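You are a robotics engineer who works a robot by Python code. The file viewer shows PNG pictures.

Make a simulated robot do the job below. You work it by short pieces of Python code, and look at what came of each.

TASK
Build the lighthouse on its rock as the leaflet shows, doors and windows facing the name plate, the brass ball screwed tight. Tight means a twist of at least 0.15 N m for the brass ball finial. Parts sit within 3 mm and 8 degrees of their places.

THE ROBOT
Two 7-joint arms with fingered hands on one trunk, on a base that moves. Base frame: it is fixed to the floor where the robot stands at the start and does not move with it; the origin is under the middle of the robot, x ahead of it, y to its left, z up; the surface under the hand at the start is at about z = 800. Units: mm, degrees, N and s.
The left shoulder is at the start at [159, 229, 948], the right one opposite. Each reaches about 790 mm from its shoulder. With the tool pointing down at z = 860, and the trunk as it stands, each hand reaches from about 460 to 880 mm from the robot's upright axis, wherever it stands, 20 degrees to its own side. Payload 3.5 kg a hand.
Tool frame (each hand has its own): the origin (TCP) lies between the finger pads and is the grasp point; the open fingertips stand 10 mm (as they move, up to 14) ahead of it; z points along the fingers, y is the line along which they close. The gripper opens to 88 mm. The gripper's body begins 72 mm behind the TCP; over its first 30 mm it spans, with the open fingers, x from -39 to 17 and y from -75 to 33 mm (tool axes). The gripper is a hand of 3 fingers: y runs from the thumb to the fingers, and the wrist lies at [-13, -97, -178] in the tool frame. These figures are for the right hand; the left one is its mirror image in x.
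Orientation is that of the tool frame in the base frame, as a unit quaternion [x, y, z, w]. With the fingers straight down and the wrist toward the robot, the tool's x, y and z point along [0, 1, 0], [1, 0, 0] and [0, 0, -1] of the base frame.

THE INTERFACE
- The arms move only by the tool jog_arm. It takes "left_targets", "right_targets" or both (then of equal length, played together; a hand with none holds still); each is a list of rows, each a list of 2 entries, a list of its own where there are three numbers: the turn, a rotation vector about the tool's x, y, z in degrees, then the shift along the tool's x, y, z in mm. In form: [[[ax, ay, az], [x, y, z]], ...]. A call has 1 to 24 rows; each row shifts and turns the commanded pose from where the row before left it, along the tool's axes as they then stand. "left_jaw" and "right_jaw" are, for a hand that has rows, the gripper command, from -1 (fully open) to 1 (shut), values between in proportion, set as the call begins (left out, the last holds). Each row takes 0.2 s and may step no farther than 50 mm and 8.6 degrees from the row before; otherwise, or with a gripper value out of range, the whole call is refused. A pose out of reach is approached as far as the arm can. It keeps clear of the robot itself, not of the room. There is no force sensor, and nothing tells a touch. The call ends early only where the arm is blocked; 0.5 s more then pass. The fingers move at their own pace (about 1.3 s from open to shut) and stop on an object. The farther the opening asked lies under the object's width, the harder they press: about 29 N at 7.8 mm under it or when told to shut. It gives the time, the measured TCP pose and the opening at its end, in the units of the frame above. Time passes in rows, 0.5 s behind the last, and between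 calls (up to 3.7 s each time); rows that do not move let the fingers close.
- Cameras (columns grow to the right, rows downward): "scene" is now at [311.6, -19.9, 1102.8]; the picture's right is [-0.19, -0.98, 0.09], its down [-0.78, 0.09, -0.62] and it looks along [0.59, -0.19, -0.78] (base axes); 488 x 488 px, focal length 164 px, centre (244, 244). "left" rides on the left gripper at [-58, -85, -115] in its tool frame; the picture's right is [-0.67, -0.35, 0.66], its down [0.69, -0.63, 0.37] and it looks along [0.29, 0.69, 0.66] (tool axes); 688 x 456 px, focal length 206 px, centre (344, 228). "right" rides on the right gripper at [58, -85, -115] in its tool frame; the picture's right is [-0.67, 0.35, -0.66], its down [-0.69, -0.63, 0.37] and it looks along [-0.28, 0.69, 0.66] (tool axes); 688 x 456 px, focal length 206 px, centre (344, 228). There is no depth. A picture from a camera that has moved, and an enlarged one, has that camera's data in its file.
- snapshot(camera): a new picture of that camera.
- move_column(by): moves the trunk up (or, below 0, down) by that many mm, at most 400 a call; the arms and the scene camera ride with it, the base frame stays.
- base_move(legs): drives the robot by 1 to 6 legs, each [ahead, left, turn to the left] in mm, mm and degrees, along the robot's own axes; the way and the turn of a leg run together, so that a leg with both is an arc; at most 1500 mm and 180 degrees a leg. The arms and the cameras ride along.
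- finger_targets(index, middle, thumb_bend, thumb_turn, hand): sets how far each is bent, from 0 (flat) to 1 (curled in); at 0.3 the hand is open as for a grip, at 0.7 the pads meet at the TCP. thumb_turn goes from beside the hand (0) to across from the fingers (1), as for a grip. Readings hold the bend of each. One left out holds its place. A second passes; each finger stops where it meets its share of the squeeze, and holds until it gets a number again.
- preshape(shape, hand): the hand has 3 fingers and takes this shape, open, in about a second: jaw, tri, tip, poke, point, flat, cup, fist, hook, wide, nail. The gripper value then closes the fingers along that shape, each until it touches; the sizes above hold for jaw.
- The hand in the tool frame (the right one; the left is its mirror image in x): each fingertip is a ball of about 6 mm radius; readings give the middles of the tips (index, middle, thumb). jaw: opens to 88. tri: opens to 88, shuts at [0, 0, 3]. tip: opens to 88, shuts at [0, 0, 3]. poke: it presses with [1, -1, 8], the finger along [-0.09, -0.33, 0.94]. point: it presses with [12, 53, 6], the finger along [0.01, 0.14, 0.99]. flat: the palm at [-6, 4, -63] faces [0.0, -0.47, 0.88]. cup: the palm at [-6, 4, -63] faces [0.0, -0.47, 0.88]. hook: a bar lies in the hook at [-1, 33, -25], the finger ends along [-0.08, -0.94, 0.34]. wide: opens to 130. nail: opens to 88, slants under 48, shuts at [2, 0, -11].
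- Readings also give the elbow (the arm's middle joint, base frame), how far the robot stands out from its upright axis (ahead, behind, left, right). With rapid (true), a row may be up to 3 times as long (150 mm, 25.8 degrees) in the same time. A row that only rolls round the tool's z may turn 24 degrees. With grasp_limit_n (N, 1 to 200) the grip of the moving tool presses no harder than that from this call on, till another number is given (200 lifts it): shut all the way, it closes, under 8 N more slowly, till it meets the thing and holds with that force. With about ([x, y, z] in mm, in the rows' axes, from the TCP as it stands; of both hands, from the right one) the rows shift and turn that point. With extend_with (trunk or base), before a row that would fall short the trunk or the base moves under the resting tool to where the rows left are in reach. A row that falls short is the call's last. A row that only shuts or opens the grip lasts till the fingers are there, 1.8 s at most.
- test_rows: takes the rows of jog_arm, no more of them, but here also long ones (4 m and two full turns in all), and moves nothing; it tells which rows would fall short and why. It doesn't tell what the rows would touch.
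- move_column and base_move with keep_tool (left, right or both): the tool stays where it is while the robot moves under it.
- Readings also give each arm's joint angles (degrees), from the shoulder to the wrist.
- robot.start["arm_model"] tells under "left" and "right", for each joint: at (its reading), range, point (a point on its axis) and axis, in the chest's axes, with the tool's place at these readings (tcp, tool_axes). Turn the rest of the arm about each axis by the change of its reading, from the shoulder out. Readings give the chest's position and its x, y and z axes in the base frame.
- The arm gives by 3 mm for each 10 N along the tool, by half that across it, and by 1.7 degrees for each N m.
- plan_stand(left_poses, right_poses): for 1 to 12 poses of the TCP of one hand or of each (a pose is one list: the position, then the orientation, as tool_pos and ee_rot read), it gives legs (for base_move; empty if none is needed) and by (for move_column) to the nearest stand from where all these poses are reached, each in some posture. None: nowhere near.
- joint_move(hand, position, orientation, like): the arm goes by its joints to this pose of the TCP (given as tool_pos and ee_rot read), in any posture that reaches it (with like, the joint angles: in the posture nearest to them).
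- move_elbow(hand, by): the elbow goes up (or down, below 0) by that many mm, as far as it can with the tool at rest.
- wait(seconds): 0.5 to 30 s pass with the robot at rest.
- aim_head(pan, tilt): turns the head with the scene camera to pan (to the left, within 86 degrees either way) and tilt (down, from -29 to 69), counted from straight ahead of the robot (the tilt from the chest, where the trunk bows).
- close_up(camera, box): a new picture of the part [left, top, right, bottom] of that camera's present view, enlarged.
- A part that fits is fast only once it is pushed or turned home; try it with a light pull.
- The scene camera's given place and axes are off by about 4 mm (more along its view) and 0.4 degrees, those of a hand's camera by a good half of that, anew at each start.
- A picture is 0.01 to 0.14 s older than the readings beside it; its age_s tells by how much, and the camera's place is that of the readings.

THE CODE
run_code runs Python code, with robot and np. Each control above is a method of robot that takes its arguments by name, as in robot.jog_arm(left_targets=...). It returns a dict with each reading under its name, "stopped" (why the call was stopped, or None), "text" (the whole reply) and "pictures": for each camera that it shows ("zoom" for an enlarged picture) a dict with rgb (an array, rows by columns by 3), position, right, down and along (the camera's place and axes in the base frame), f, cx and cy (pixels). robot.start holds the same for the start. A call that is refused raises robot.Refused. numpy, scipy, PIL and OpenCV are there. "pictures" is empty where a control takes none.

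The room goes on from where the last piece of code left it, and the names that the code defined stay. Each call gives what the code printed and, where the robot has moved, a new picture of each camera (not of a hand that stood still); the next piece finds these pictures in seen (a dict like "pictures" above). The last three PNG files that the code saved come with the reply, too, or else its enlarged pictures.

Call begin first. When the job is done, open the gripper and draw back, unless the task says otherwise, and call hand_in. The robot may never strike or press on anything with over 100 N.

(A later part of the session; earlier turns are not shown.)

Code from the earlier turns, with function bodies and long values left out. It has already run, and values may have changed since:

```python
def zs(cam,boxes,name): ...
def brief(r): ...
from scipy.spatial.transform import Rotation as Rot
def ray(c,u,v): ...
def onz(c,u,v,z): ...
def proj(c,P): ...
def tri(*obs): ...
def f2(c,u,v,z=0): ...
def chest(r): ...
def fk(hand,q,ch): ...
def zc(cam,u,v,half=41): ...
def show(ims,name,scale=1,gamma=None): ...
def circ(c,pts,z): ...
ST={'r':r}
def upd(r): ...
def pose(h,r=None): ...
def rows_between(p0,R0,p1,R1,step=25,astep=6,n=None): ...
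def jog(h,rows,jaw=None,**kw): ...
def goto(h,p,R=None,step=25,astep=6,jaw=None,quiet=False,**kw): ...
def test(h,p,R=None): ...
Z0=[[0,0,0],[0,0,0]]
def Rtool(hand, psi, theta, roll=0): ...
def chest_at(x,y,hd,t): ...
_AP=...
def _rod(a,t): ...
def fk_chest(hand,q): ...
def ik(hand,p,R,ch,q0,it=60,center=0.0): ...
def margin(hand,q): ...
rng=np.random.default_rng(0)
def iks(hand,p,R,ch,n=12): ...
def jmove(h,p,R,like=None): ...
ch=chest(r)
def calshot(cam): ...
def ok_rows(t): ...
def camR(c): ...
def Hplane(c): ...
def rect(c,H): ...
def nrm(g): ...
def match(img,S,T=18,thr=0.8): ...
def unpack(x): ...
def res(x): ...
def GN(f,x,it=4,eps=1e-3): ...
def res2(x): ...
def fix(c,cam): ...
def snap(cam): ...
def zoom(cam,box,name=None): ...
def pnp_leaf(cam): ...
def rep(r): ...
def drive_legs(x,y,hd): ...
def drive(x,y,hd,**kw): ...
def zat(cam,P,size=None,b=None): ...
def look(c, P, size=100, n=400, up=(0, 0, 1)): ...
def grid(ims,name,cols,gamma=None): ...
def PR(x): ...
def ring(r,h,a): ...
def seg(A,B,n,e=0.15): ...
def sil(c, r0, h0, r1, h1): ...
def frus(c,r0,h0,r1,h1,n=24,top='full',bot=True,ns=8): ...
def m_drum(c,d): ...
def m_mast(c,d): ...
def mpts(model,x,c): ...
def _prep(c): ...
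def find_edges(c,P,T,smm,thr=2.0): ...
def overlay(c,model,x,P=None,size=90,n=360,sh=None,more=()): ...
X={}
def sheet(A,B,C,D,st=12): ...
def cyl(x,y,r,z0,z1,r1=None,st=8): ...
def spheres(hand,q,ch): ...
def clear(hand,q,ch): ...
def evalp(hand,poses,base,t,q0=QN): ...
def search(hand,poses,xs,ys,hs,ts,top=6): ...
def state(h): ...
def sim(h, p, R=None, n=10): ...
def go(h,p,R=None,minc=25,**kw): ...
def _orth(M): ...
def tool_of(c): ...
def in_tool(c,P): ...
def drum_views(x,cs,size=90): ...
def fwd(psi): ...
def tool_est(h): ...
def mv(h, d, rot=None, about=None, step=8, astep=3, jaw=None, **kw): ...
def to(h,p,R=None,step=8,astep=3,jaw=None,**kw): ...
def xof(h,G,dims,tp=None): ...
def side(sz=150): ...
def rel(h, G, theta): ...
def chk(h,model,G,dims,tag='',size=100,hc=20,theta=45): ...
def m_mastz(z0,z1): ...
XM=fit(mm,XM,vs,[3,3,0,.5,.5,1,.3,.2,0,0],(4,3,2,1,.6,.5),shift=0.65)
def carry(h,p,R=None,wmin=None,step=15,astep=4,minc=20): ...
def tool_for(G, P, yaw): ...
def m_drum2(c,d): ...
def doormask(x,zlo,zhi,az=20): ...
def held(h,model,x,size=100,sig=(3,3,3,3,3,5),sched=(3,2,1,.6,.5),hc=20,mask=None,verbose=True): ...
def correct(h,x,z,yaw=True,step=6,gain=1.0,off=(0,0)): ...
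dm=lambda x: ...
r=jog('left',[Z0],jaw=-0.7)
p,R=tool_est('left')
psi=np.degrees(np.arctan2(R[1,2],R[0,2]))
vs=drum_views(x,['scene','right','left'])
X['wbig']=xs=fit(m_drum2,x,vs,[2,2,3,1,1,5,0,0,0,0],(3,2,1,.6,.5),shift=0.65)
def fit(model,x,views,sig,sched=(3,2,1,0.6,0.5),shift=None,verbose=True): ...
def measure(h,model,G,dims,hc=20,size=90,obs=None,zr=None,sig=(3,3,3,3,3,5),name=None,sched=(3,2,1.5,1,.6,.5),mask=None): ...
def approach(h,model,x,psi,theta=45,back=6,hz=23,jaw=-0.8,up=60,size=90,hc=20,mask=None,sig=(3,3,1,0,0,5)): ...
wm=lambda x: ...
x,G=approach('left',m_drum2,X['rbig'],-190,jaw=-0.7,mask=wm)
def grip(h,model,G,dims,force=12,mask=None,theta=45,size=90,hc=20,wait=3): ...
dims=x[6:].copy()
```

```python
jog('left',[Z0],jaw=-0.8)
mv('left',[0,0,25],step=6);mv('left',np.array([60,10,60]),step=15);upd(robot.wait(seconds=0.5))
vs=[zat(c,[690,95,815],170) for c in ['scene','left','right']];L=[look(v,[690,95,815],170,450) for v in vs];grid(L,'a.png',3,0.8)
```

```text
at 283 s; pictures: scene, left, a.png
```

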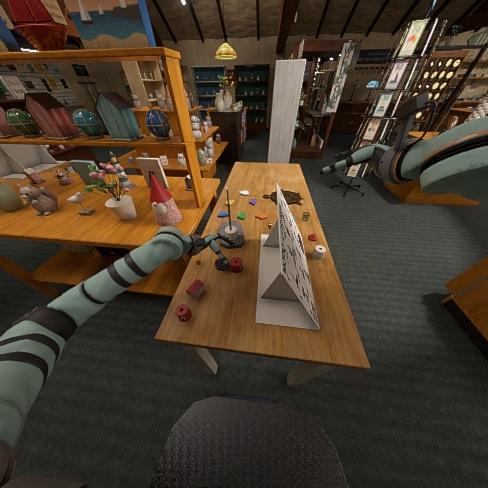

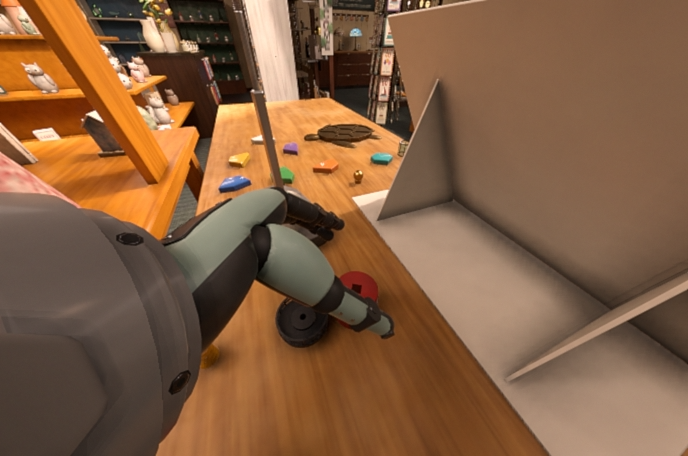

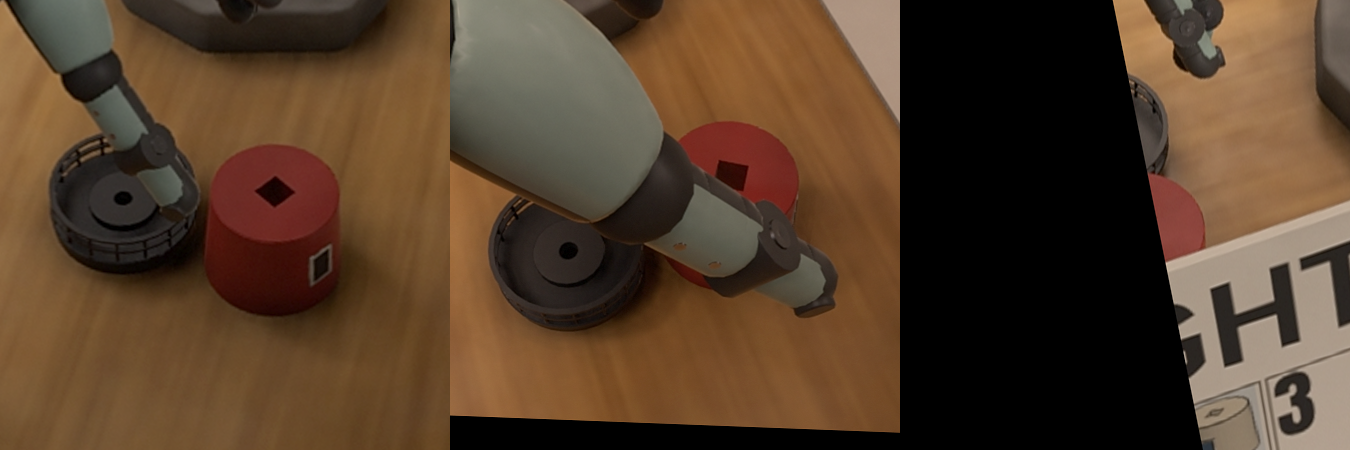

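```python
P=onz(L[0],274,191,841.5);print(P)
xr=fit(m_drum2,[P[0],P[1],800.5,0,0,140,*dims],[dict(v,mask=wm([P[0],P[1],800.5,0,0,140])) for v in vs[:2]],[3,3,1,0,0,15,0,0,0,0],(3,2,1,.6,.5),shift=.65)
x,G=approach('left',m_drum2,xr,-205,jaw=-0.6,back=2,mask=wm)
def centre(h,model,x,G,psi,back,hz,theta=45,tol=0.6,n=3,**kw):
    dims=x[6:]
    for i in range(n):
        e=rel(h,G,theta)-[-back,0,hz]
        if abs(e[0])<tol and abs(e[1])<tol*1.5 and abs(e[2])<2*tol: break
        R=tool_est(h)[1];mv(h,fwd(psi)*e[0]+R[:,1]*e[1]-np.array([0,0,e[2]]),step=3)
        x,G,v=held(h,model,xof(h,G,dims)*np.r_[0,0,0,np.ones(len(x)-3)]+np.r_[x[:3],np.zeros(len(x)-3)],sig=(3,3,3,0,0,5),verbose=False,**kw);print('rel',rel(h,G,theta))
    return x,G
x,G=centre('left',m_drum2,x,G,-205,2,23,mask=wm,size=90)
def st(h,model,G,dims,tag,mask=None,theta=45,size=90,hc=20):
    x,G2,v=held(h,model,xof(h,G,dims),size=size,hc=hc,mask=mask,verbose=False);r=ST['r'];ST['gv']=(v,x)
    print(tag,'t',r['time'],'w',r[h+'_gripper_width'],'rel',rel(h,G2,theta),'z',round(x[2],1),'tilt',x[3:5],'yaw',round(x[5],1),'inl',ST['inl'],r[h+'_fingertips']);return G2
def jaw_for(w): return 1-2*w/89.5
jog('left',[Z0],jaw=jaw_for(57),grasp_limit_n=5);G=st('left',m_drum2,G,dims,'near',wm)
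jog('left',[Z0],jaw=1,grasp_limit_n=5);jog('left',[Z0]*3);G=st('left',m_drum2,G,dims,'5N',wm)
grid([overlay(ST['gv'][0],m_drum2,ST['gv'][1],size=100,n=450)],'a.png',1,0.7)
```

```text
[671.73  98.56 841.5 ]
[671.25, 99.9, 801.51, 0.0, 0.0, 138.13, 26.1, 23.2, 40.74, 10.58] sd [0.13, 0.32, 0.38, 0.82] inl [89, 61] of 120 rms 0.09
left at [669.9  99.1 883.2] err [ 0.46 -1.64  0.2 ] rot err [ 0.11 -0.09 -0.06] w 72.0 q [50.4, 43.7, -35.6, 88.6, 97.6, -55.9, 43.5] elbow [1019.4, 349.9, 973.0]
   clearance (98, 'table')
[671.3, 100.28, 801.91, 0.0, 0.0, 137.98, 26.1, 23.2, 40.74, 10.58] sd [0.13, 0.31, 0.36, 0.97] inl [82, 54] of 120 rms 0.07
left at [670.27 101.82 848.29] err [0.78 0.7  0.29] [0.16 0.06 0.31] w 72.5 q [47.7, 41.1, -35.9, 85.5, 96.6, -53.3, 38.3] (63, 'table')
left at [668.35 102.03 821.96] err [-1.14  0.91 -1.04] [-0.14  0.07 -0.38] w 72.5 q [46.3, 38.9, -36.0, 82.3, 96.9, -51.9, 33.1] (38, 'table')
[671.59, 100.28, 800.57, 0.0, 0.0, 138.27, 26.1, 23.2, 40.74, 10.58] sd [0.19, 0.17, 0.25, 0.98] inl [64] of 120 rms 0.08
rel [-4.18  0.82 22.14] elbow [1005.8, 361.9, 947.5]
rel [-2.51 -0.03 22.43]
near t 288.7 w 55.6 rel [-2.33 -0.64 22.35] z 801.7 tilt [-0.18 -0.43] yaw 138.5 inl [65] [[-5.3, 34.5, 2.9], [9.4, 34.4, 3.7], [-0.6, -34.0, 2.4]]
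5N t 290.6 w 44.3 rel [-2.8  -1.99 22.23] z 801.7 tilt [-0.12 -0.25] yaw 139.1 inl [68] [[-4.9, 27.6, 1.9], [10.0, 27.9, 1.9], [-0.8, -30.4, 2.0]]
at 291 s; pictures: scene, left, a.png
```

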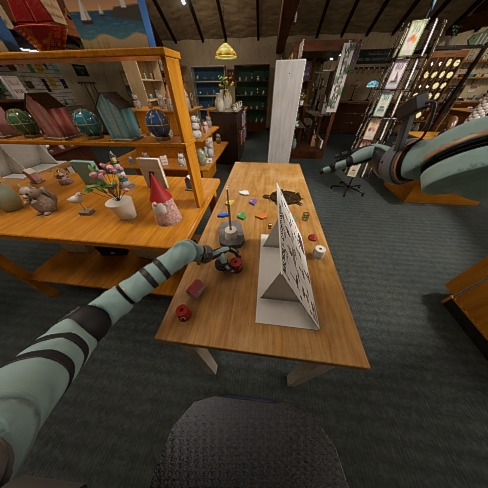

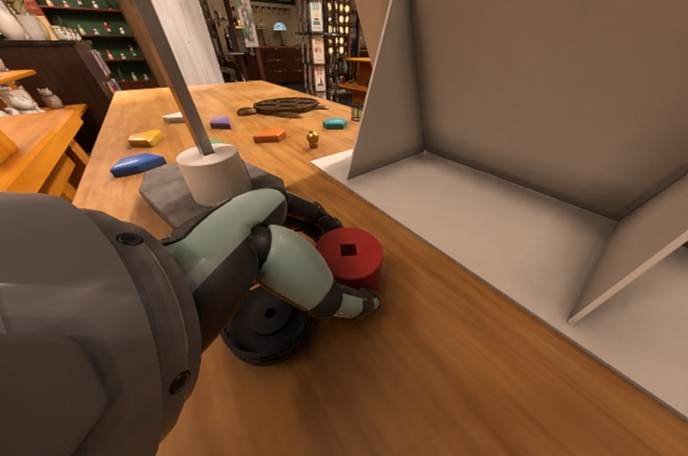

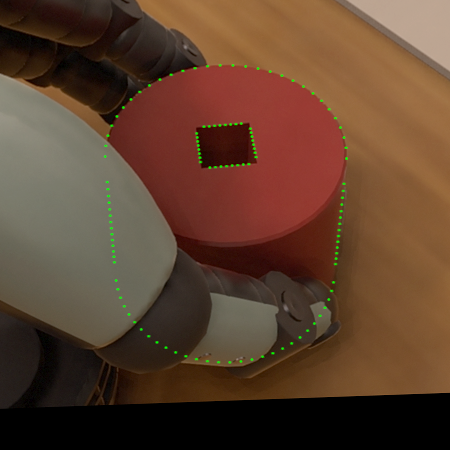

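```python
jog('left',[Z0]*3,jaw=1,grasp_limit_n=8);G=st('left',m_drum2,G,dims,'8N',wm)
mv('left',[0,0,10],step=4);G=st('left',m_drum2,G,dims,'lifted',wm)
upd(robot.wait(seconds=6));G=st('left',m_drum2,G,dims,'waited',wm)
def bounce(h,a=15,n=2):
    R=tool_est(h)[1];u=R.T@[0,0,1];jog(h,[[[0,0,0],(u*s).tolist()] for s in [a,0,-a,0]*n]+[Z0])
if ST['r']['left_gripper_width']>42:
    bounce('left');G=st('left',m_drum2,G,dims,'bounced',wm)
grid([overlay(ST['gv'][0],m_drum2,ST['gv'][1],size=100,n=400)],'a.png',1,0.7)
```

```text
8N t 291.3 w 42.8 rel [-3.02 -2.5  21.96] z 802.1 tilt [-0.07 -0.74] yaw 138.8 inl [66] [[-5.4, 26.0, 4.2], [9.8, 28.4, 3.0], [-0.3, -29.4, 1.7]]
lifted t 292.4 w 43.2 rel [-3.12 -2.66 22.24] z 810.9 tilt [ 0.28 -0.62] yaw 139.5 inl [75] [[-4.6, 25.6, 2.9], [9.8, 28.4, 3.0], [-0.3, -29.9, 1.8]]
waited t 298.4 w 43.2 rel [-3.13 -2.65 22.36] z 811.3 tilt [ 0.02 -0.36] yaw 139.3 inl [75] [[-4.6, 25.6, 2.9], [9.8, 28.4, 3.0], [-0.4, -30.2, 2.8]]
bounced t 300.3 w 43.2 rel [-3.06 -2.67 22.43] z 811.8 tilt [ 0.   -0.31] yaw 139.0 inl [73] [[-4.6, 25.6, 2.9], [9.8, 28.4, 3.0], [-0.4, -30.2, 2.8]]
at 300 s; pictures: scene, left, a.png
```

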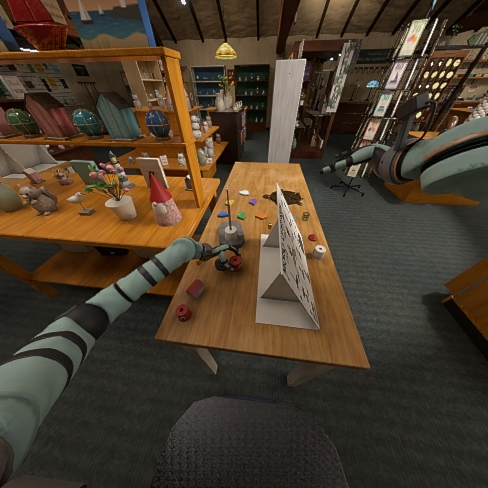

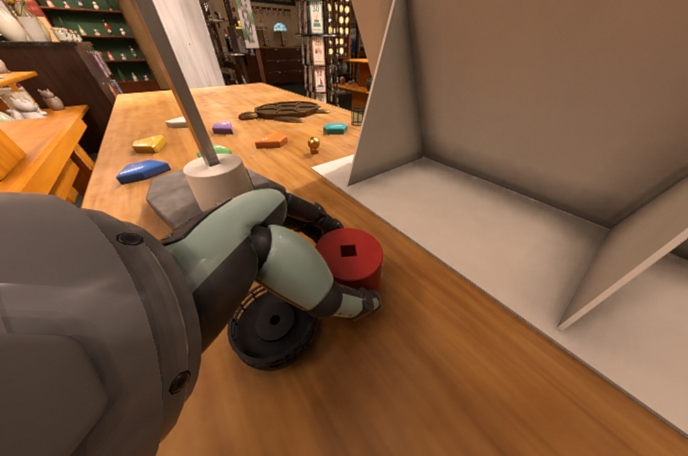

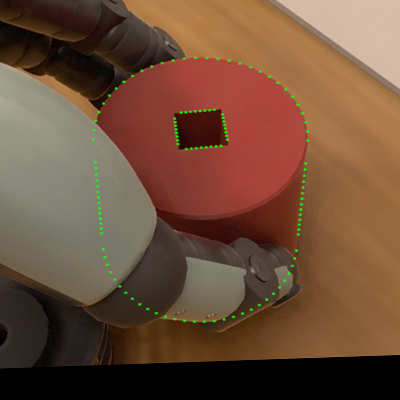

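```python
def offs(x): return np.hypot(*(x[:2]-XM[:2])),np.hypot(*x[3:5]),abs((x[5]-XM[5]+180)%360-180)
def over_tip(h,model,G,dims,mask,via,yaw=185,**kw):
    for P in via: carry(h,*tool_for(G,P,yaw))
    carry(h,*tool_for(G,[XM[0],XM[1],1090],yaw))
    x,G=measure(h,model,G,dims,mask=mask,**kw)
    for i in range(3):
        correct(h,x,1079);x,G=measure(h,model,G,dims,mask=mask,name='a.png',**kw)
        o=offs(x)
        if o[0]<1.2 and o[1]<0.8: return x,G
    raise RuntimeError('not aligned')
def onto_square(h,model,x,G,dims,mask):
    correct(h,x,1060,step=5,gain=0.7);x,G=measure(h,model,G,dims,mask=mask)
    correct(h,x,1008,step=8,gain=0.7);x,G=measure(h,model,G,dims,mask=mask)
    for i in range(3):
        o=offs(x)
        if o[0]<0.8 and o[1]<0.8 and o[2]<1.5: break
        correct(h,x,1006-i,step=3,gain=0.7);x,G=measure(h,model,G,dims,mask=mask)
    G0=G;correct(h,x,993,step=2.5,gain=0.5);x,G=measure(h,model,G,dims,mask=mask,name='b.png')
    if x[2]>996.5 or np.abs(G[0]-G0[0]).max()>1.8: raise RuntimeError('not on the square')
    return x,G
p,R=tool_est('left');carry('left',p+[0,0,60],step=10)
carry('left',*tool_for(G,[700,70,985],165))
x,G=over_tip('left',m_drum2,G,dims,wm,[[700,20,1095]])
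x,G=onto_square('left',m_drum2,x,G,dims,wm)
```

```text
left at [670.94  99.3  893.05] err [ 0.5  -0.36 -0.41]  w 43.0 q [51.4, 44.4, -35.7, 89.1, 98.6, -56.5, 44.0] (108, 'table')
left at [ 694.7    67.5  1007.16] err [-2.29  0.02 -0.29] [-0.01 -0.02  0.08] w 42.9 q [59.7, 53.9, -34.5, 104.0, 75.6, -65.1, 95.2] (162, 'leaflet')
left at [ 697.86   17.1  1119.24] err [-0.17  0.49  1.79] [-0.05 -0.14 -0.22] w 42.9 q [78.2, 51.7, -36.9, 96.9, 75.2, -86.7, 122.1] (198, 'leaflet')
left at [ 693.63  -68.23 1112.72] err [ 1.8  -0.83  0.27] [-0.2  -0.03  0.01] w 42.9 q [83.8, 42.1, -37.5, 70.8, 71.0, -75.0, 103.4] (203, 'leaflet')
off [-0.73 -1.55] z 1089.0 tilt [-1.91  2.94] yaw 0.5 | inl [59, 101, 70] mast [-0.47, -1.42] G [17.16 -1.71 15.5 ] w 42.9 t 308.0
off [-0.72  0.16] z 1078.9 tilt [0.03 0.17] yaw 0.0 | inl [72, 106, 68] mast [-0.27, -0.9] G [17.08 -1.44 15.82] w 42.9 t 309.1
off [ 0.65 -0.29] z 1061.7 tilt [0.19 0.3 ] yaw 0.2 | inl [82, 106, 68] mast [-0.44, -1.0] G [17.09 -1.52 15.78] w 42.9 t 310.2
off [-0.43 -0.28] z 1006.0 tilt [0.48 0.35] yaw 0.6 | inl [91, 99, 66] mast [-0.26, -0.8] G [17.19 -1.57 15.83] w 42.5 t 312.0
off [0.11 0.24] z 993.3 tilt [-0.83  1.95] yaw 0.1 | inl [87, 99, 64] mast [-0.27, -0.85] G [16.88 -1.63 16.28] w 42.5 t 313.7
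at 314 s; pictures: scene, left, a.png, b.png
```

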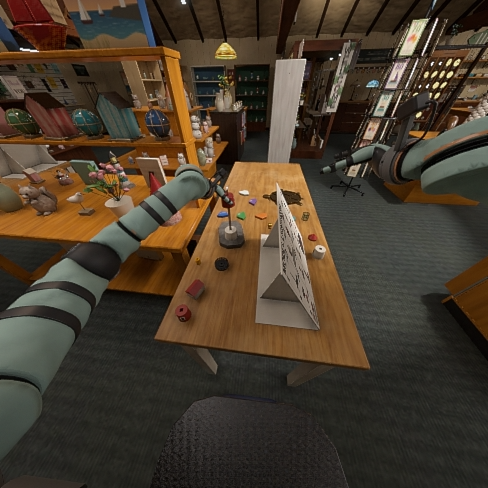

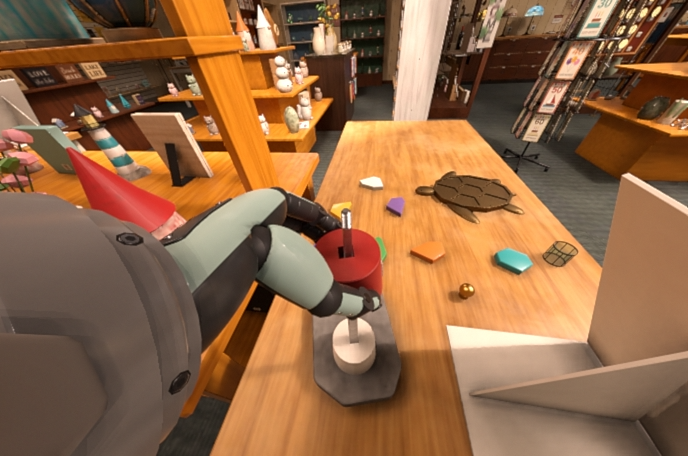

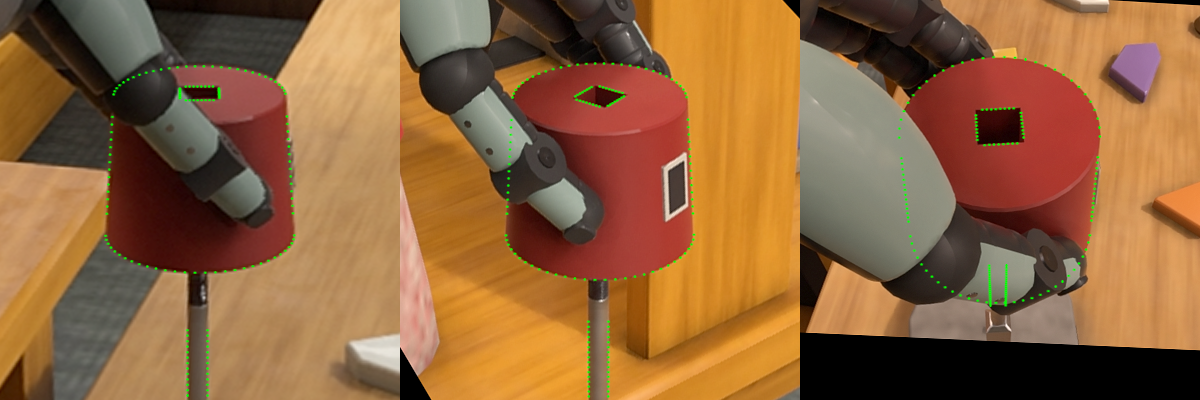

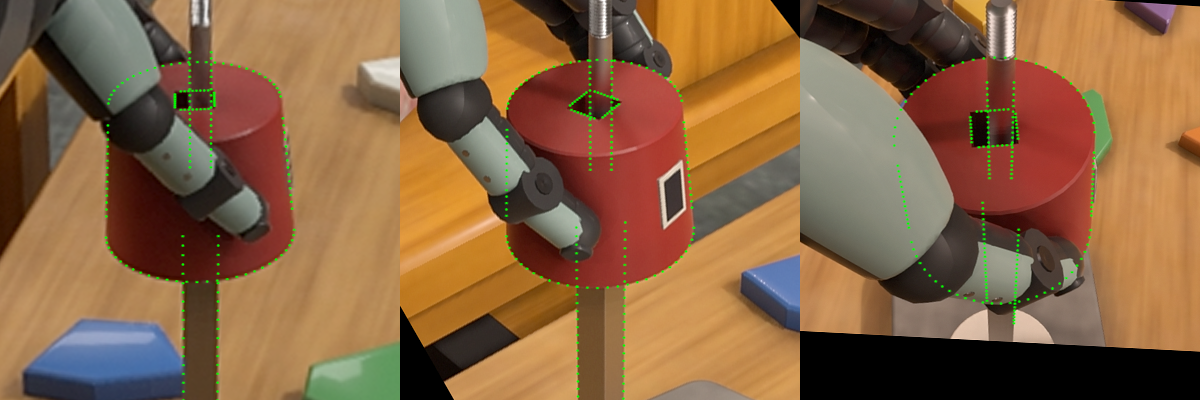

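```python
def slide(h,model,x,G,dims,mask,zend,hh=22):
    G0=G;z=x[2]
    while z>zend+3.5:
        p,R=PR(x);c=p+R[:,2]*hh
        dz=min(14 if z>985 else 30,z-zend-3)
        mv(h,np.r_[np.clip((XM[:2]-c[:2])*0.7,-1.2,1.2),-dz],step=6);x,G=measure(h,model,G,dims,mask=mask,zr=(max(z-dz-XM[2]-70,ST['ztop']+6),min(240,z-XM[2]+110)))
        if abs((z-x[2])-dz)>4 or np.abs(G[0]-G0[0]).max()>3: raise RuntimeError('not sliding')
        z=x[2]
    mv(h,[0,0,zend-z-0.8],step=2);x,G=measure(h,model,G,dims,mask=mask,zr=(zend-XM[2]+45,240))
    return x,G
def release(h,w,back=30,up=20):
    jog(h,[Z0],jaw=jaw_for(w))
    p,R=tool_est(h);psi=np.degrees(np.arctan2(R[1,2],R[0,2]))
    mv(h,-fwd(psi)*back+[0,0,up],step=8);mv(h,-fwd(psi)*55+[0,0,50],step=15)
def seated(model,x,mask,name='a.png',cs=('scene','right','left'),size=90,hc=20):
    upd(robot.wait(seconds=0.5));vs=[zat(c,x[:3]+[0,0,hc],size) for c in cs]
    if mask:
        for v in vs: v['mask']=mask(x)
    xs=fit(model,x,vs,[2,2,3,1,1,5]+[0]*(len(x)-6),(2,1.5,1,.6,.5),shift=0.65)
    grid([overlay(v,model,xs,size=size+50,n=400,sh=s) for v,s in zip(vs,ST['sh'])],name,3,0.8);return xs
x,G=slide('left',m_drum2,x,G,dims,wm,868.5)
release('left',72)
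X['rbig']=seated(m_drum2,x,wm)
```

```text
off [-0.42  0.35] z 979.8 tilt [-0.47  0.64] yaw 0.2 | inl [91, 105, 66] mast [-0.15, -0.8] G [17.33 -1.59 15.69] w 42.7 t 314.7
off [-0.04 -0.24] z 949.4 tilt [-0.17  0.35] yaw 0.8 | inl [68, 96, 56] mast [-0.3, -0.88] G [17.53 -1.45 15.91] w 42.7 t 316.2
off [ 0.47 -0.81] z 918.4 tilt [-0.49 -0.03] yaw -0.1 | inl [74, 86, 52] mast [-0.36, -0.84] G [17.47 -1.82 15.62] w 43.0 t 317.8
off [ 0.59 -0.49] z 889.6 tilt [-0.05 -0.27] yaw -0.1 | inl [77, 89, 50] mast [-0.39, -0.96] G [17.81 -2.06 15.32] w 42.8 t 319.4
off [-0.17 -0.2 ] z 871.2 tilt [0.11 0.69] yaw 0.4 | inl [55, 76, 53] mast [-0.45, -1.12] G [17.52 -2.14 15.55] w 43.0 t 320.4
off [ 0.37 -0.17] z 869.0 tilt [-0.22 -0.12] yaw 0.4 | inl [65, 86, 54] mast [-0.4, -0.97] G [17.34 -1.74 15.33] w 42.9 t 321.2
[694.32, -65.48, 868.33, -0.34, 0.3, -174.88, 26.1, 23.2, 40.74, 10.58] sd [0.13, 0.36, 0.28, 0.11, 0.09, 0.82] inl [87, 83, 98] of 120 rms 0.08
at 326 s; pictures: scene, left, a.png
```

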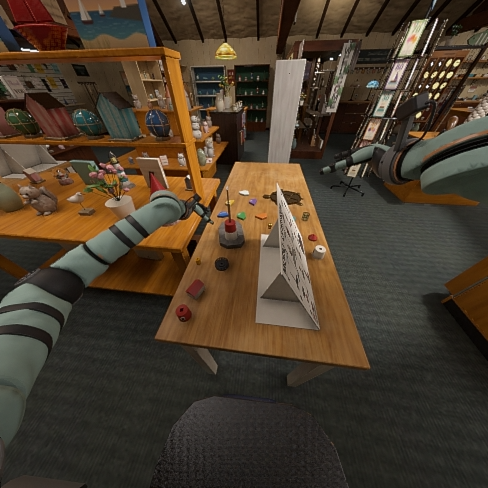

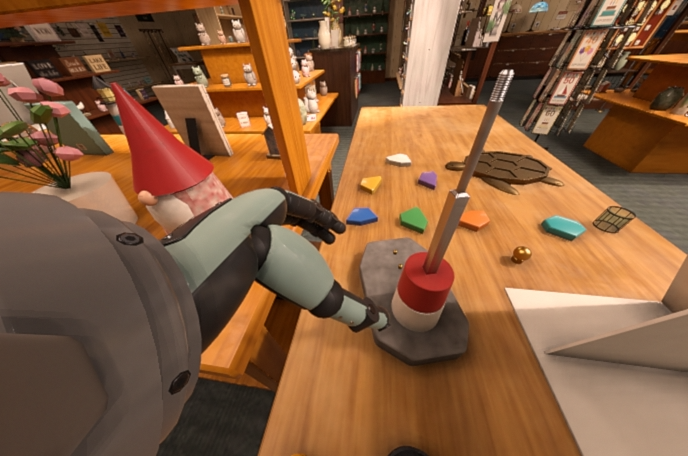

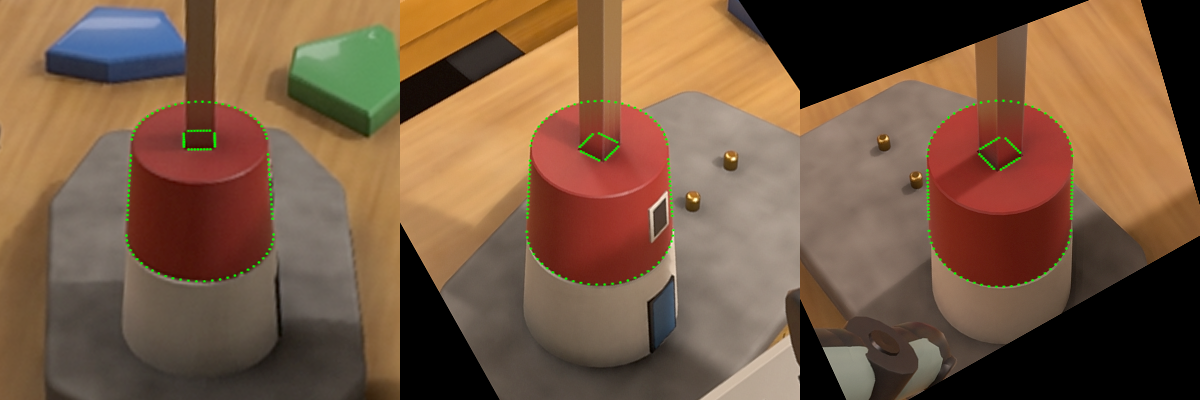

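```python
np.set_printoptions(precision=1)
ST['ztop']=868.4+41.3-829
STAND=(661.7,676.7,-97.0)
go('left',[800,120,1100],Rtool('left',-175,45),step=25)
go('left',[830,160,1220],Rtool('left',-170,45),step=25,jaw=-1)
upd(robot.aim_head(pan=-60,tilt=30));s=snap('scene')
show([s],'a.png',scale=1.5)
Rw=Rtool('left',-25,45)
search('left',[([321,45,823],Rw),([321,45,1000],Rw)],[-250,-150],[-350,-250,-150],[20,35,50],[205],5)
```

```text
left at [ 798.9  121.6 1098.7] err [-1.1  1.6 -1.3] rot err [-0.4 -0.2 -0.1] w 71.0 q [56.1, 80.5, -24.5, 117.7, 95.3, -64.8, 98.6] elbow [1137.4, 401.0, 1127.1]
   clearance (280, 'leaflet')
left at [ 831.2  156.  1219.4] err [ 1.2 -4.  -0.6] rot err [0.3 0.2 0. ] w 82.1 q [71.5, 91.4, -22.1, 115.2, 115.8, -78.6, 106.0] elbow [1144.3, 431.7, 1193.5]
   clearance (337, 'table')
(36, (-250, -350, 20, 205), (36, 'table'), [([38, 19, -14, 84, 18, -66, 107], 884), ([52, 13, 1, 96, 33, -100, 104], 925)])
(34, (-150, -350, 35, 205), (36, 'table'), [([37, 15, -25, 93, 21, -68, 106], 871), ([51, 10, -12, 105, 41, -105, 110], 918)])
(33, (-250, -350, 35, 205), (36, 'table'), [([56, 9, -31, 62, 18, -55, 108], 930), ([66, 9, -18, 77, 34, -86, 108], 980)])
(30, (-150, -350, 50, 205), (36, 'table'), [([53, 7, -41, 74, 23, -58, 107], 914), ([66, 8, -30, 87, 43, -89, 112], 974)])
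(25, (-250, -250, 20, 205), (36, 'table'), [([37, 7, -18, 88, 7, -74, 114], 865), ([52, 2, -6, 101, 24, -108, 113], 916)])
at 332 s; pictures: scene, left, a.png
```

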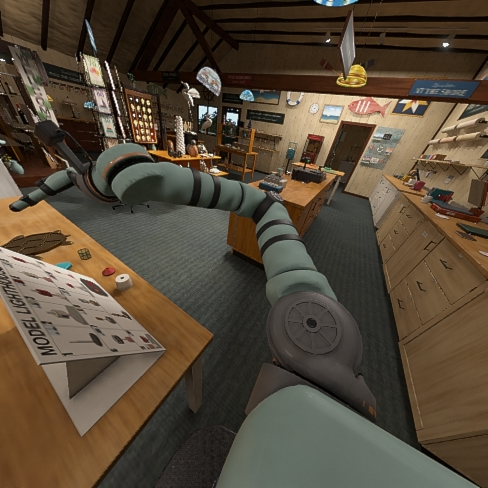

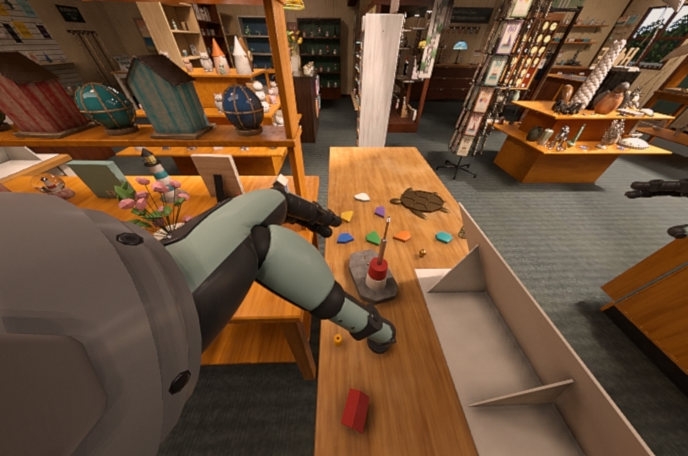

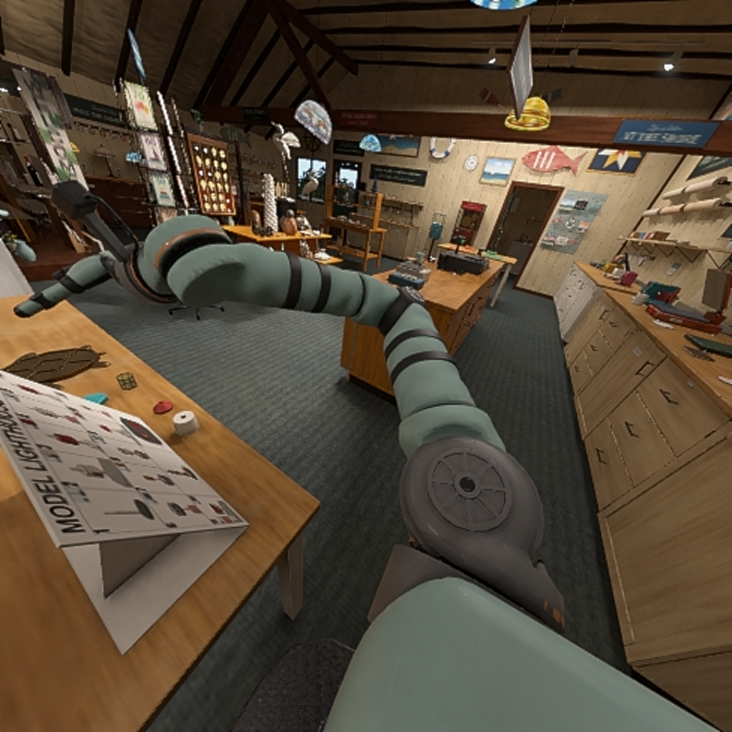

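```python
print('cash counter',onz(s,232,253,0),onz(s,263,268,0),'light counter',onz(s,419,446,0),onz(s,400,345,0),onz(s,385,290,0))
```

```text
cash counter [-1044.    -89.6     0. ] [-994.6  368.4    0. ] light counter [ -37.3 1649.8    0. ] [-713.2 1766.4    0. ] [-1465.8  1841.2     0. ]
at 332 s; pictures: none, as the robot has not moved
```

```python
drive(660,860,-97);drive(-200,860,30);drive(-170,-330,30)
upd(robot.aim_head(pan=5,tilt=35))
np.set_printoptions(precision=2)
print(pose('left')[0],pose('right')[0],state('left'),state('right'))
vs=[zat(c,[321,45,820],90) for c in ['scene','left']]
x0=[321.3,44.8,800.5,0,0,-20.7,23.3,20.6,40.74,10.58]
X['wsmall']=fit(m_drum2,x0,[dict(v,mask=wm(x0)) for v in vs],[3,3,1,0,0,5,.3,.3,.1,0],(4,3,2,1,.6,.5),shift=0.65)
grid([overlay(v,m_drum2,X['wsmall'],sh=s_) for v,s_ in zip(vs,ST['sh'])],'a.png',2,0.8)
```

```text
base [656.1, 862.5, -96.9] [634.0, 251.0, 579.0, 538.0]
base [-210.6, 857.0, 32.3] [635.0, 258.0, 580.0, 537.0]
base [-186.0, -312.7, 30.0] [634.0, 256.0, 580.0, 537.0]
[ 125.1  141.4 1221.6] [ 389.  -144.4 1198.8] (485, 'table') (230, 'leaflet')
[320.88, 44.39, 801.15, 0.0, 0.0, -21.01, 23.55, 20.78, 40.8, 10.58] sd [0.47, 0.33, 0.64, 0.76, 0.05, 0.05, 0.08] inl [117, 115] of 120 rms 0.07
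at 353 s; pictures: scene, right, left, a.png
```

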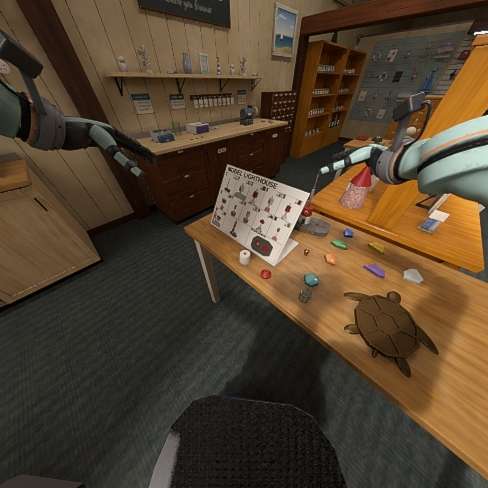

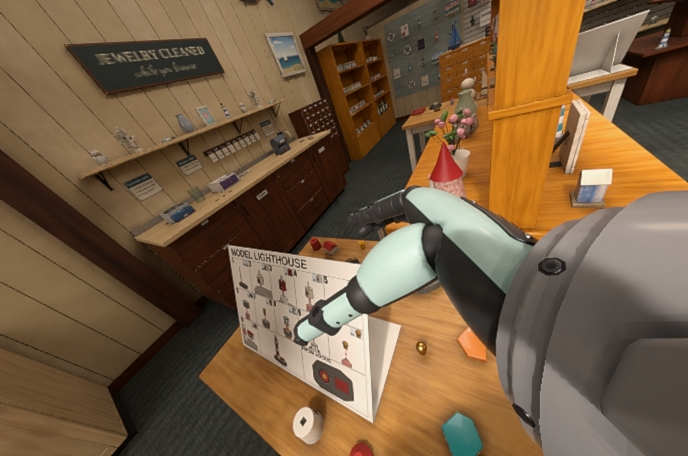

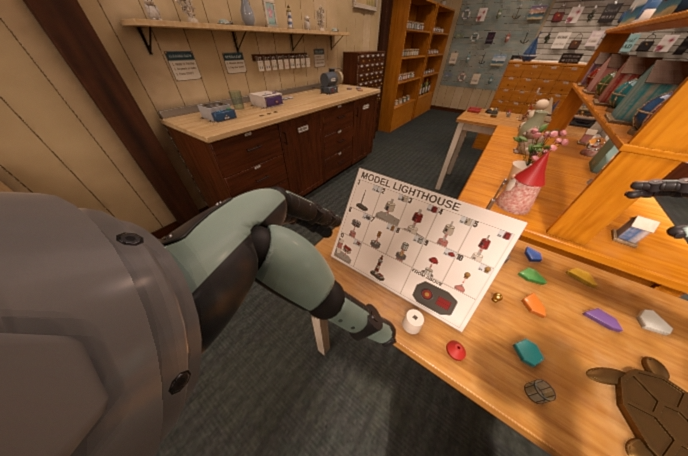

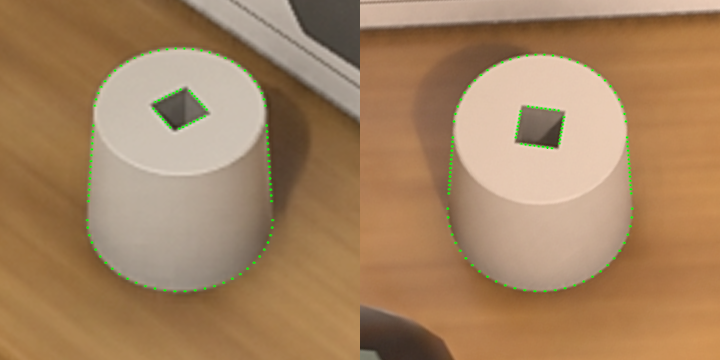

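```python
def grip(h,model,G,dims,wnear,mask=None,f1=5,f2=8,wmin=None,**kw):
    jog(h,[Z0],jaw=jaw_for(wnear),grasp_limit_n=f1)
    jog(h,[Z0],jaw=1,grasp_limit_n=f1);jog(h,[Z0]*2);G=st(h,model,G,dims,'closed',mask,**kw);a=G[0]
    wmin=wmin or wnear-18
    if ST['r'][h+'_gripper_width']<wmin: raise RuntimeError('slipped on closing')
    if f2!=f1: jog(h,[Z0]*3,jaw=1,grasp_limit_n=f2)
    mv(h,[0,0,10],step=4);G=st(h,model,G,dims,'lifted',mask,**kw);b=G[0]
    if ST['r'][h+'_gripper_width']<wmin or np.abs(a-b).max()>3: raise RuntimeError('slipped on lifting')
    upd(robot.wait(seconds=5));bounce(h);G=st(h,model,G,dims,'tested',mask,**kw)
    grid([overlay(ST['gv'][0],model,ST['gv'][1],size=kw.get('size',90)+10,n=400)],'b.png',1,0.7)
    if ST['r'][h+'_gripper_width']<wmin or np.abs(G[0]-b).max()>1: raise RuntimeError('creeping')
    return G
go('left',[270,70,1020],Rtool('left',-25,45),step=25)
x,G=approach('left',m_drum2,X['wsmall'],-20,jaw=jaw_for(66),back=1.5,mask=wm);dims=x[6:].copy()
x,G=centre('left',m_drum2,x,G,-20,1.5,23,mask=wm,size=90)
G=grip('left',m_drum2,G,dims,52,wm)
```

```text
left at [ 269.9   69.6 1019.3] err [-0.1 -0.4 -0.7] rot err [ 0.08  0.05 -0.22] w 82.1 q [70.9, 55.0, -49.7, 117.4, 61.6, -92.3, 151.3] elbow [-119.2, 207.7, 1081.1]
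   clearance (243, 'table')
left at [322.6  44.2 883.5] err [0.31 0.32 0.5 ] rot err [-0.29 -0.06  0.2 ] w 65.4 q [60.5, 35.5, -55.4, 99.4, 35.9, -86.2, 153.3] elbow [-81.5, 148.5, 984.1]
   clearance (98, 'table')
[320.86, 44.22, 801.38, 0.0, 0.0, -21.12, 23.55, 20.78, 40.8, 10.58] sd [0.28, 0.22, 0.38, 0.97] inl [83, 64] of 120 rms 0.08
left at [322.9   44.51 847.23] err [ 0.63  0.8  -0.77] [0.18 0.1  0.12] w 65.4 q [55.8, 32.5, -54.5, 95.8, 28.8, -81.8, 150.4] (61, 'table')
left at [322.38  44.28 823.46] err [0.11 0.57 0.46] [0.15 0.02 0.22] w 65.4 q [54.1, 31.3, -55.7, 93.1, 24.9, -78.4, 150.6] (37, 'table')
[322.48, 45.69, 800.21, 0.0, 0.0, -21.05, 23.55, 20.78, 40.8, 10.58] sd [0.15, 0.13, 0.2, 1.0] inl [81] of 120 rms 0.06
rel [ 0.38  0.52 23.01] elbow [-99.2, 128.8, 947.4]
rel [-1.66 -0.39 22.13]
closed t 364.4 w 39.4 rel [-2.73 -1.52 21.97] z 800.8 tilt [ 0.04 -0.04] yaw -20.9 inl [82] [[-5.4, 24.2, 3.5], [8.2, 25.6, 2.6], [-0.4, -26.8, 1.3]]
lifted t 366.1 w 38.1 rel [-2.53 -2.05 21.83] z 810.3 tilt [-1.34 -1.21] yaw -21.1 inl [83] [[-4.9, 23.1, 2.6], [10.5, 25.1, 2.9], [-0.4, -26.8, 1.3]]
tested t 372.9 w 36.5 rel [-2.61 -2.92 22.  ] z 809.9 tilt [-1.28 -1.89] yaw -20.8 inl [83] [[-5.0, 22.8, 3.4], [8.9, 24.5, 3.5], [-1.0, -26.6, 2.8]]
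at 373 s; pictures: scene, left, a.png, b.png
```

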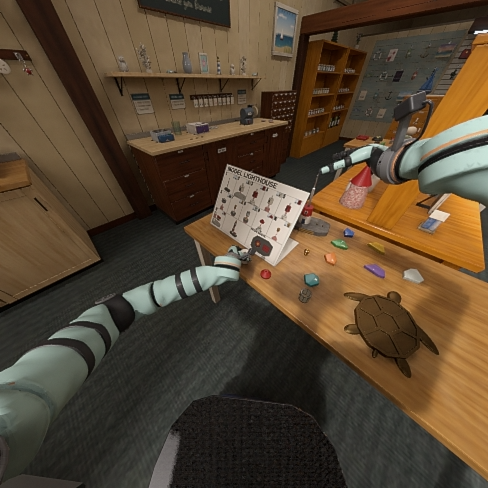

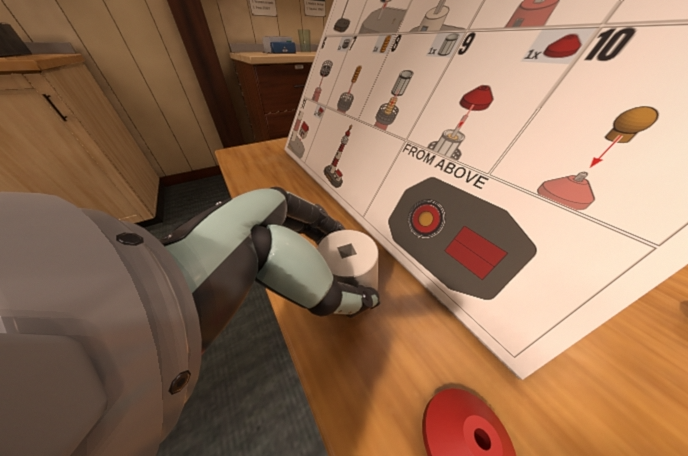

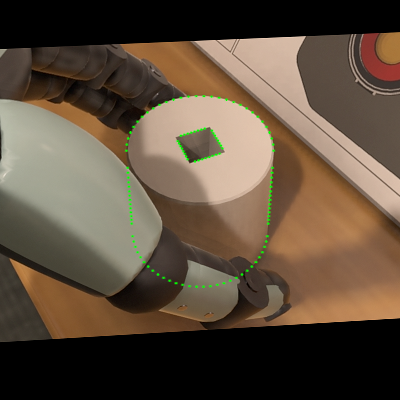

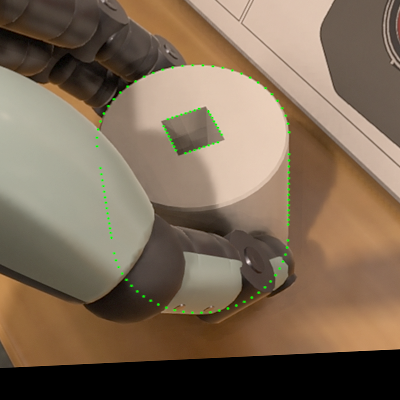

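```python
for i in range(3):
    upd(robot.wait(seconds=8));bounce('left',18,2);G=st('left',m_drum2,G,dims,'test',wm)
```

```text
test t 382.8 w 36.5 rel [-2.46 -2.74 22.16] z 809.7 tilt [-1.26 -2.16] yaw -20.9 inl [84] [[-5.0, 22.8, 3.4], [8.9, 24.5, 3.5], [-1.0, -26.6, 2.8]]
test t 392.7 w 36.9 rel [-2.23 -2.62 21.93] z 811.4 tilt [-2.11 -2.65] yaw -20.8 inl [83] [[-4.5, 23.2, 3.0], [8.9, 24.5, 3.5], [-0.5, -26.6, 3.0]]
test t 402.9 w 36.6 rel [-2.86 -2.69 22.25] z 809.8 tilt [-1.94 -2.69] yaw -20.5 inl [83] [[-5.3, 21.8, 3.3], [8.7, 25.1, 2.8], [-1.2, -27.5, 2.5]]
at 403 s; pictures: scene, 916_zoom.png, 922_zoom.png, 928_zoom.png
```

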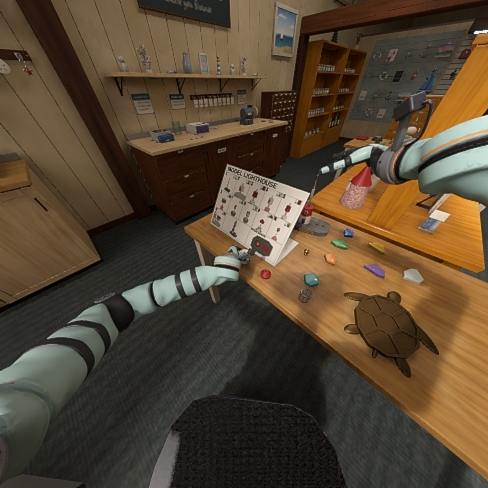

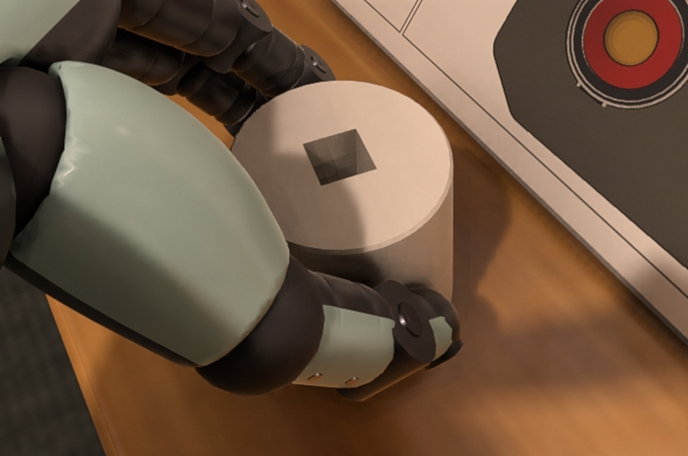

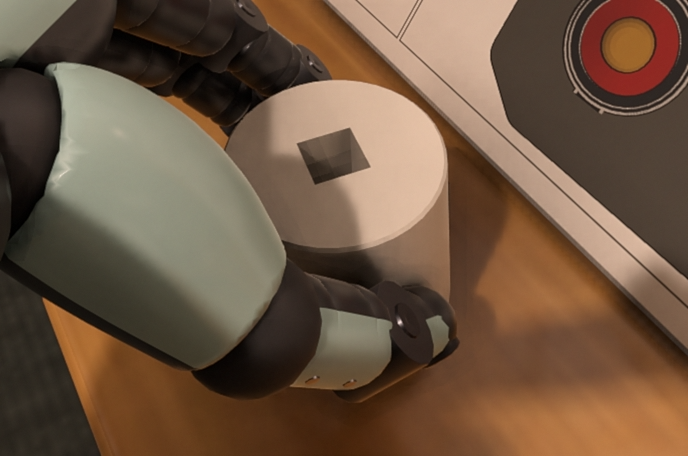

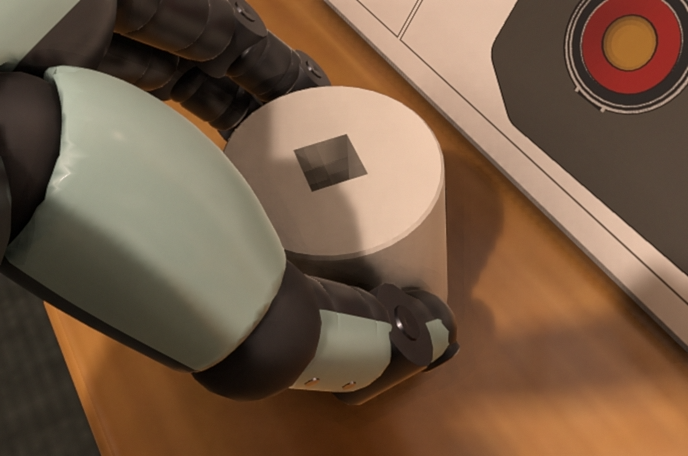

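```python
np.set_printoptions(precision=1)
p,R=tool_est('left');carry('left',p+[-10,0,70],step=10)
carry('left',[250,80,1020],Rtool('left',-28,45))
carry('left',[170,130,1190],Rtool('left',-42,45))
def drive_holding(h,stops):
    w0=ST['r'][h+'_gripper_width']
    for s_ in stops:
        r=drive(*s_);print('  w',r[h+'_gripper_width'])
        if r[h+'_gripper_width']<w0-4 or r['stopped']: raise RuntimeError('check')
drive_holding('left',[(-200,860,30),(-200,860,-97),(680,860,-97),(680,680,-97)])
upd(robot.aim_head(pan=5,tilt=35))
np.set_printoptions(precision=2)
G=st('left',m_drum2,G,dims,'arrived',wm)
def remast(name='c.png',obs='right'):
    global XM
    upd(robot.wait(seconds=0.5));z0=ST['ztop']+8;zc_=XM[2]+(z0+240)/2
    vs=[zat('scene',[XM[0],XM[1],zc_],200),zat(obs,[XM[0],XM[1],zc_],240-z0)];mm=m_mastz(z0,250)
    XM=fit(mm,XM,vs,[3,3,0,0,0,0,0,0,0,0],(5,4,3,2,1,.6,.5),shift=0.3)
    grid([overlay(v,mm,XM,[XM[0],XM[1],zc_-20],260,400,s_) for v,s_ in zip(vs,ST['sh'])],name,2,0.8)
remast()
```

```text
left at [314.2  43.9 902.5] err [1.9 0.6 0.9]  w 36.6 q [58.0, 34.5, -49.7, 103.2, 37.5, -91.6, 150.3] (118, 'table')
left at [ 247.8   80.7 1019. ] err [-2.2  0.7 -1. ] [-0.1 -0.1 -0. ] w 37.2 q [59.9, 52.9, -36.4, 120.3, 62.3, -94.3, 141.1] (248, 'table')
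left at [ 171.1  129.3 1188.5] err [ 1.1 -0.7 -1.5] [ 0.   0.1 -0.1] w 37.2 q [69.3, 75.2, -18.9, 114.7, 104.1, -88.8, 114.0] (437, 'table')
base [-224.6, 874.2, 30.7] [634.0, 253.0, 561.0, 538.0]
  w 36.8
base [-199.0, 859.1, -97.9] [635.0, 253.0, 561.0, 538.0]
  w 33.8
base [689.7, 856.0, -97.8] [635.0, 260.0, 562.0, 537.0]
  w 0.1
Traceback (most recent call last):
  File "code64", line 10, in <module>
    drive_holding('left',[(-200,860,30),(-200,860,-97),(680,860,-97),(680,680,-97)])
    ~~~~~~~~~~~~~^^^^^^^^^^^^^^^^^^^^^^^^^^^^^^^^^^^^^^^^^^^^^^^^^^^^^^^^^^^^^^^^^^^
  File "code64", line 9, in drive_holding
    if r[h+'_gripper_width']<w0-4 or r['stopped']: raise RuntimeError('check')
                                                   ^^^^^^^^^^^^^^^^^^^^^^^^^^^
RuntimeError: check
at 428 s; pictures: scene, right, left
```

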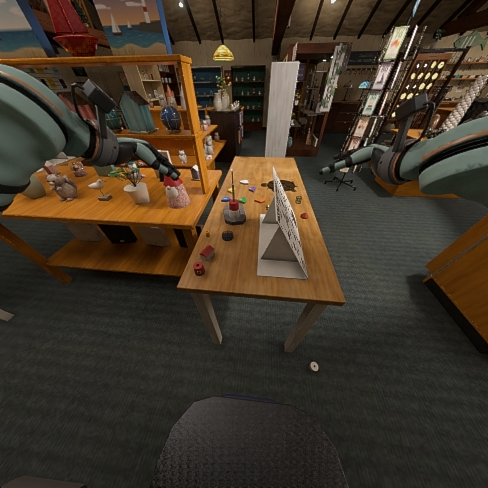

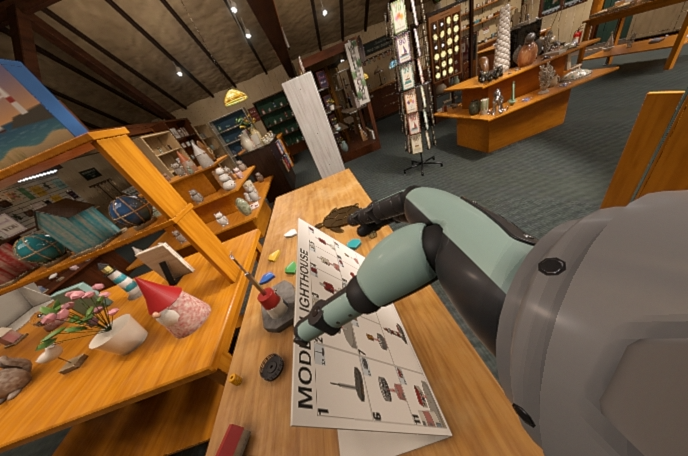

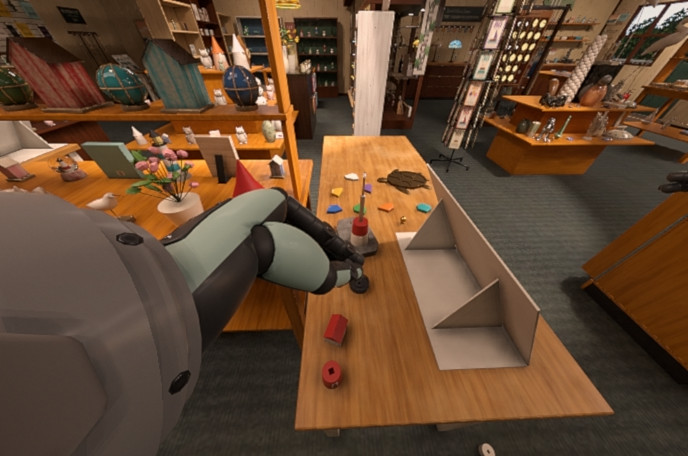

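```python
jog('left',[Z0],jaw=-1)
s=snap('scene');P=onz(s,314,366,20);print(P)
vs=[zat('scene',P,120),zat('left',P,120)];L=[look(v,P,160,400) for v in vs];grid(L,'a.png',2,0.7)
for z in [25,60,100,140,180]:
    for psi,th in [(-150,60),(-150,90)]:
        R=Rtool('left',psi,th)
        t=robot.plan_stand(left_poses=[[[float(P[0]),float(P[1]),z],Rot.from_matrix(R).as_quat().tolist()]]);print(z,psi,th,t['text'][:200].replace('\n',' '))
from scipy.optimize import minimize
ch=chest_at(0,0,0,0);print(ch)
rg=_AP['left'][3]
for nm,pt in [('tcp',[0,0,0]),('index',[-5,49,2]),('thumb',[0,-50,1]),('flat',[0,90,-20])]:
    best=min((minimize(lambda q:(lambda p,R,_:(p+R@pt)[2])(*fk('left',q,ch)),np.array([20,0,0,10,0,0,0.])+rng.normal(0,20,7),bounds=rg) for i in range(4)),key=lambda o:o.fun)
    print(nm,best.fun,best.x,fk('left',best.x,ch)[0])
```

```text
[224.4 494.7  20. ]
Traceback (most recent call last):
  File "code65", line 7, in <module>
    t=robot.plan_stand(left_poses=[[[float(P[0]),float(P[1]),z],Rot.from_matrix(R).as_quat().tolist()]]);print(z,psi,th,t['text'][:200].replace('\n',' '))
Refused: a pose must be a list of 7 entries
at 436 s; pictures: scene, left, a.png
```

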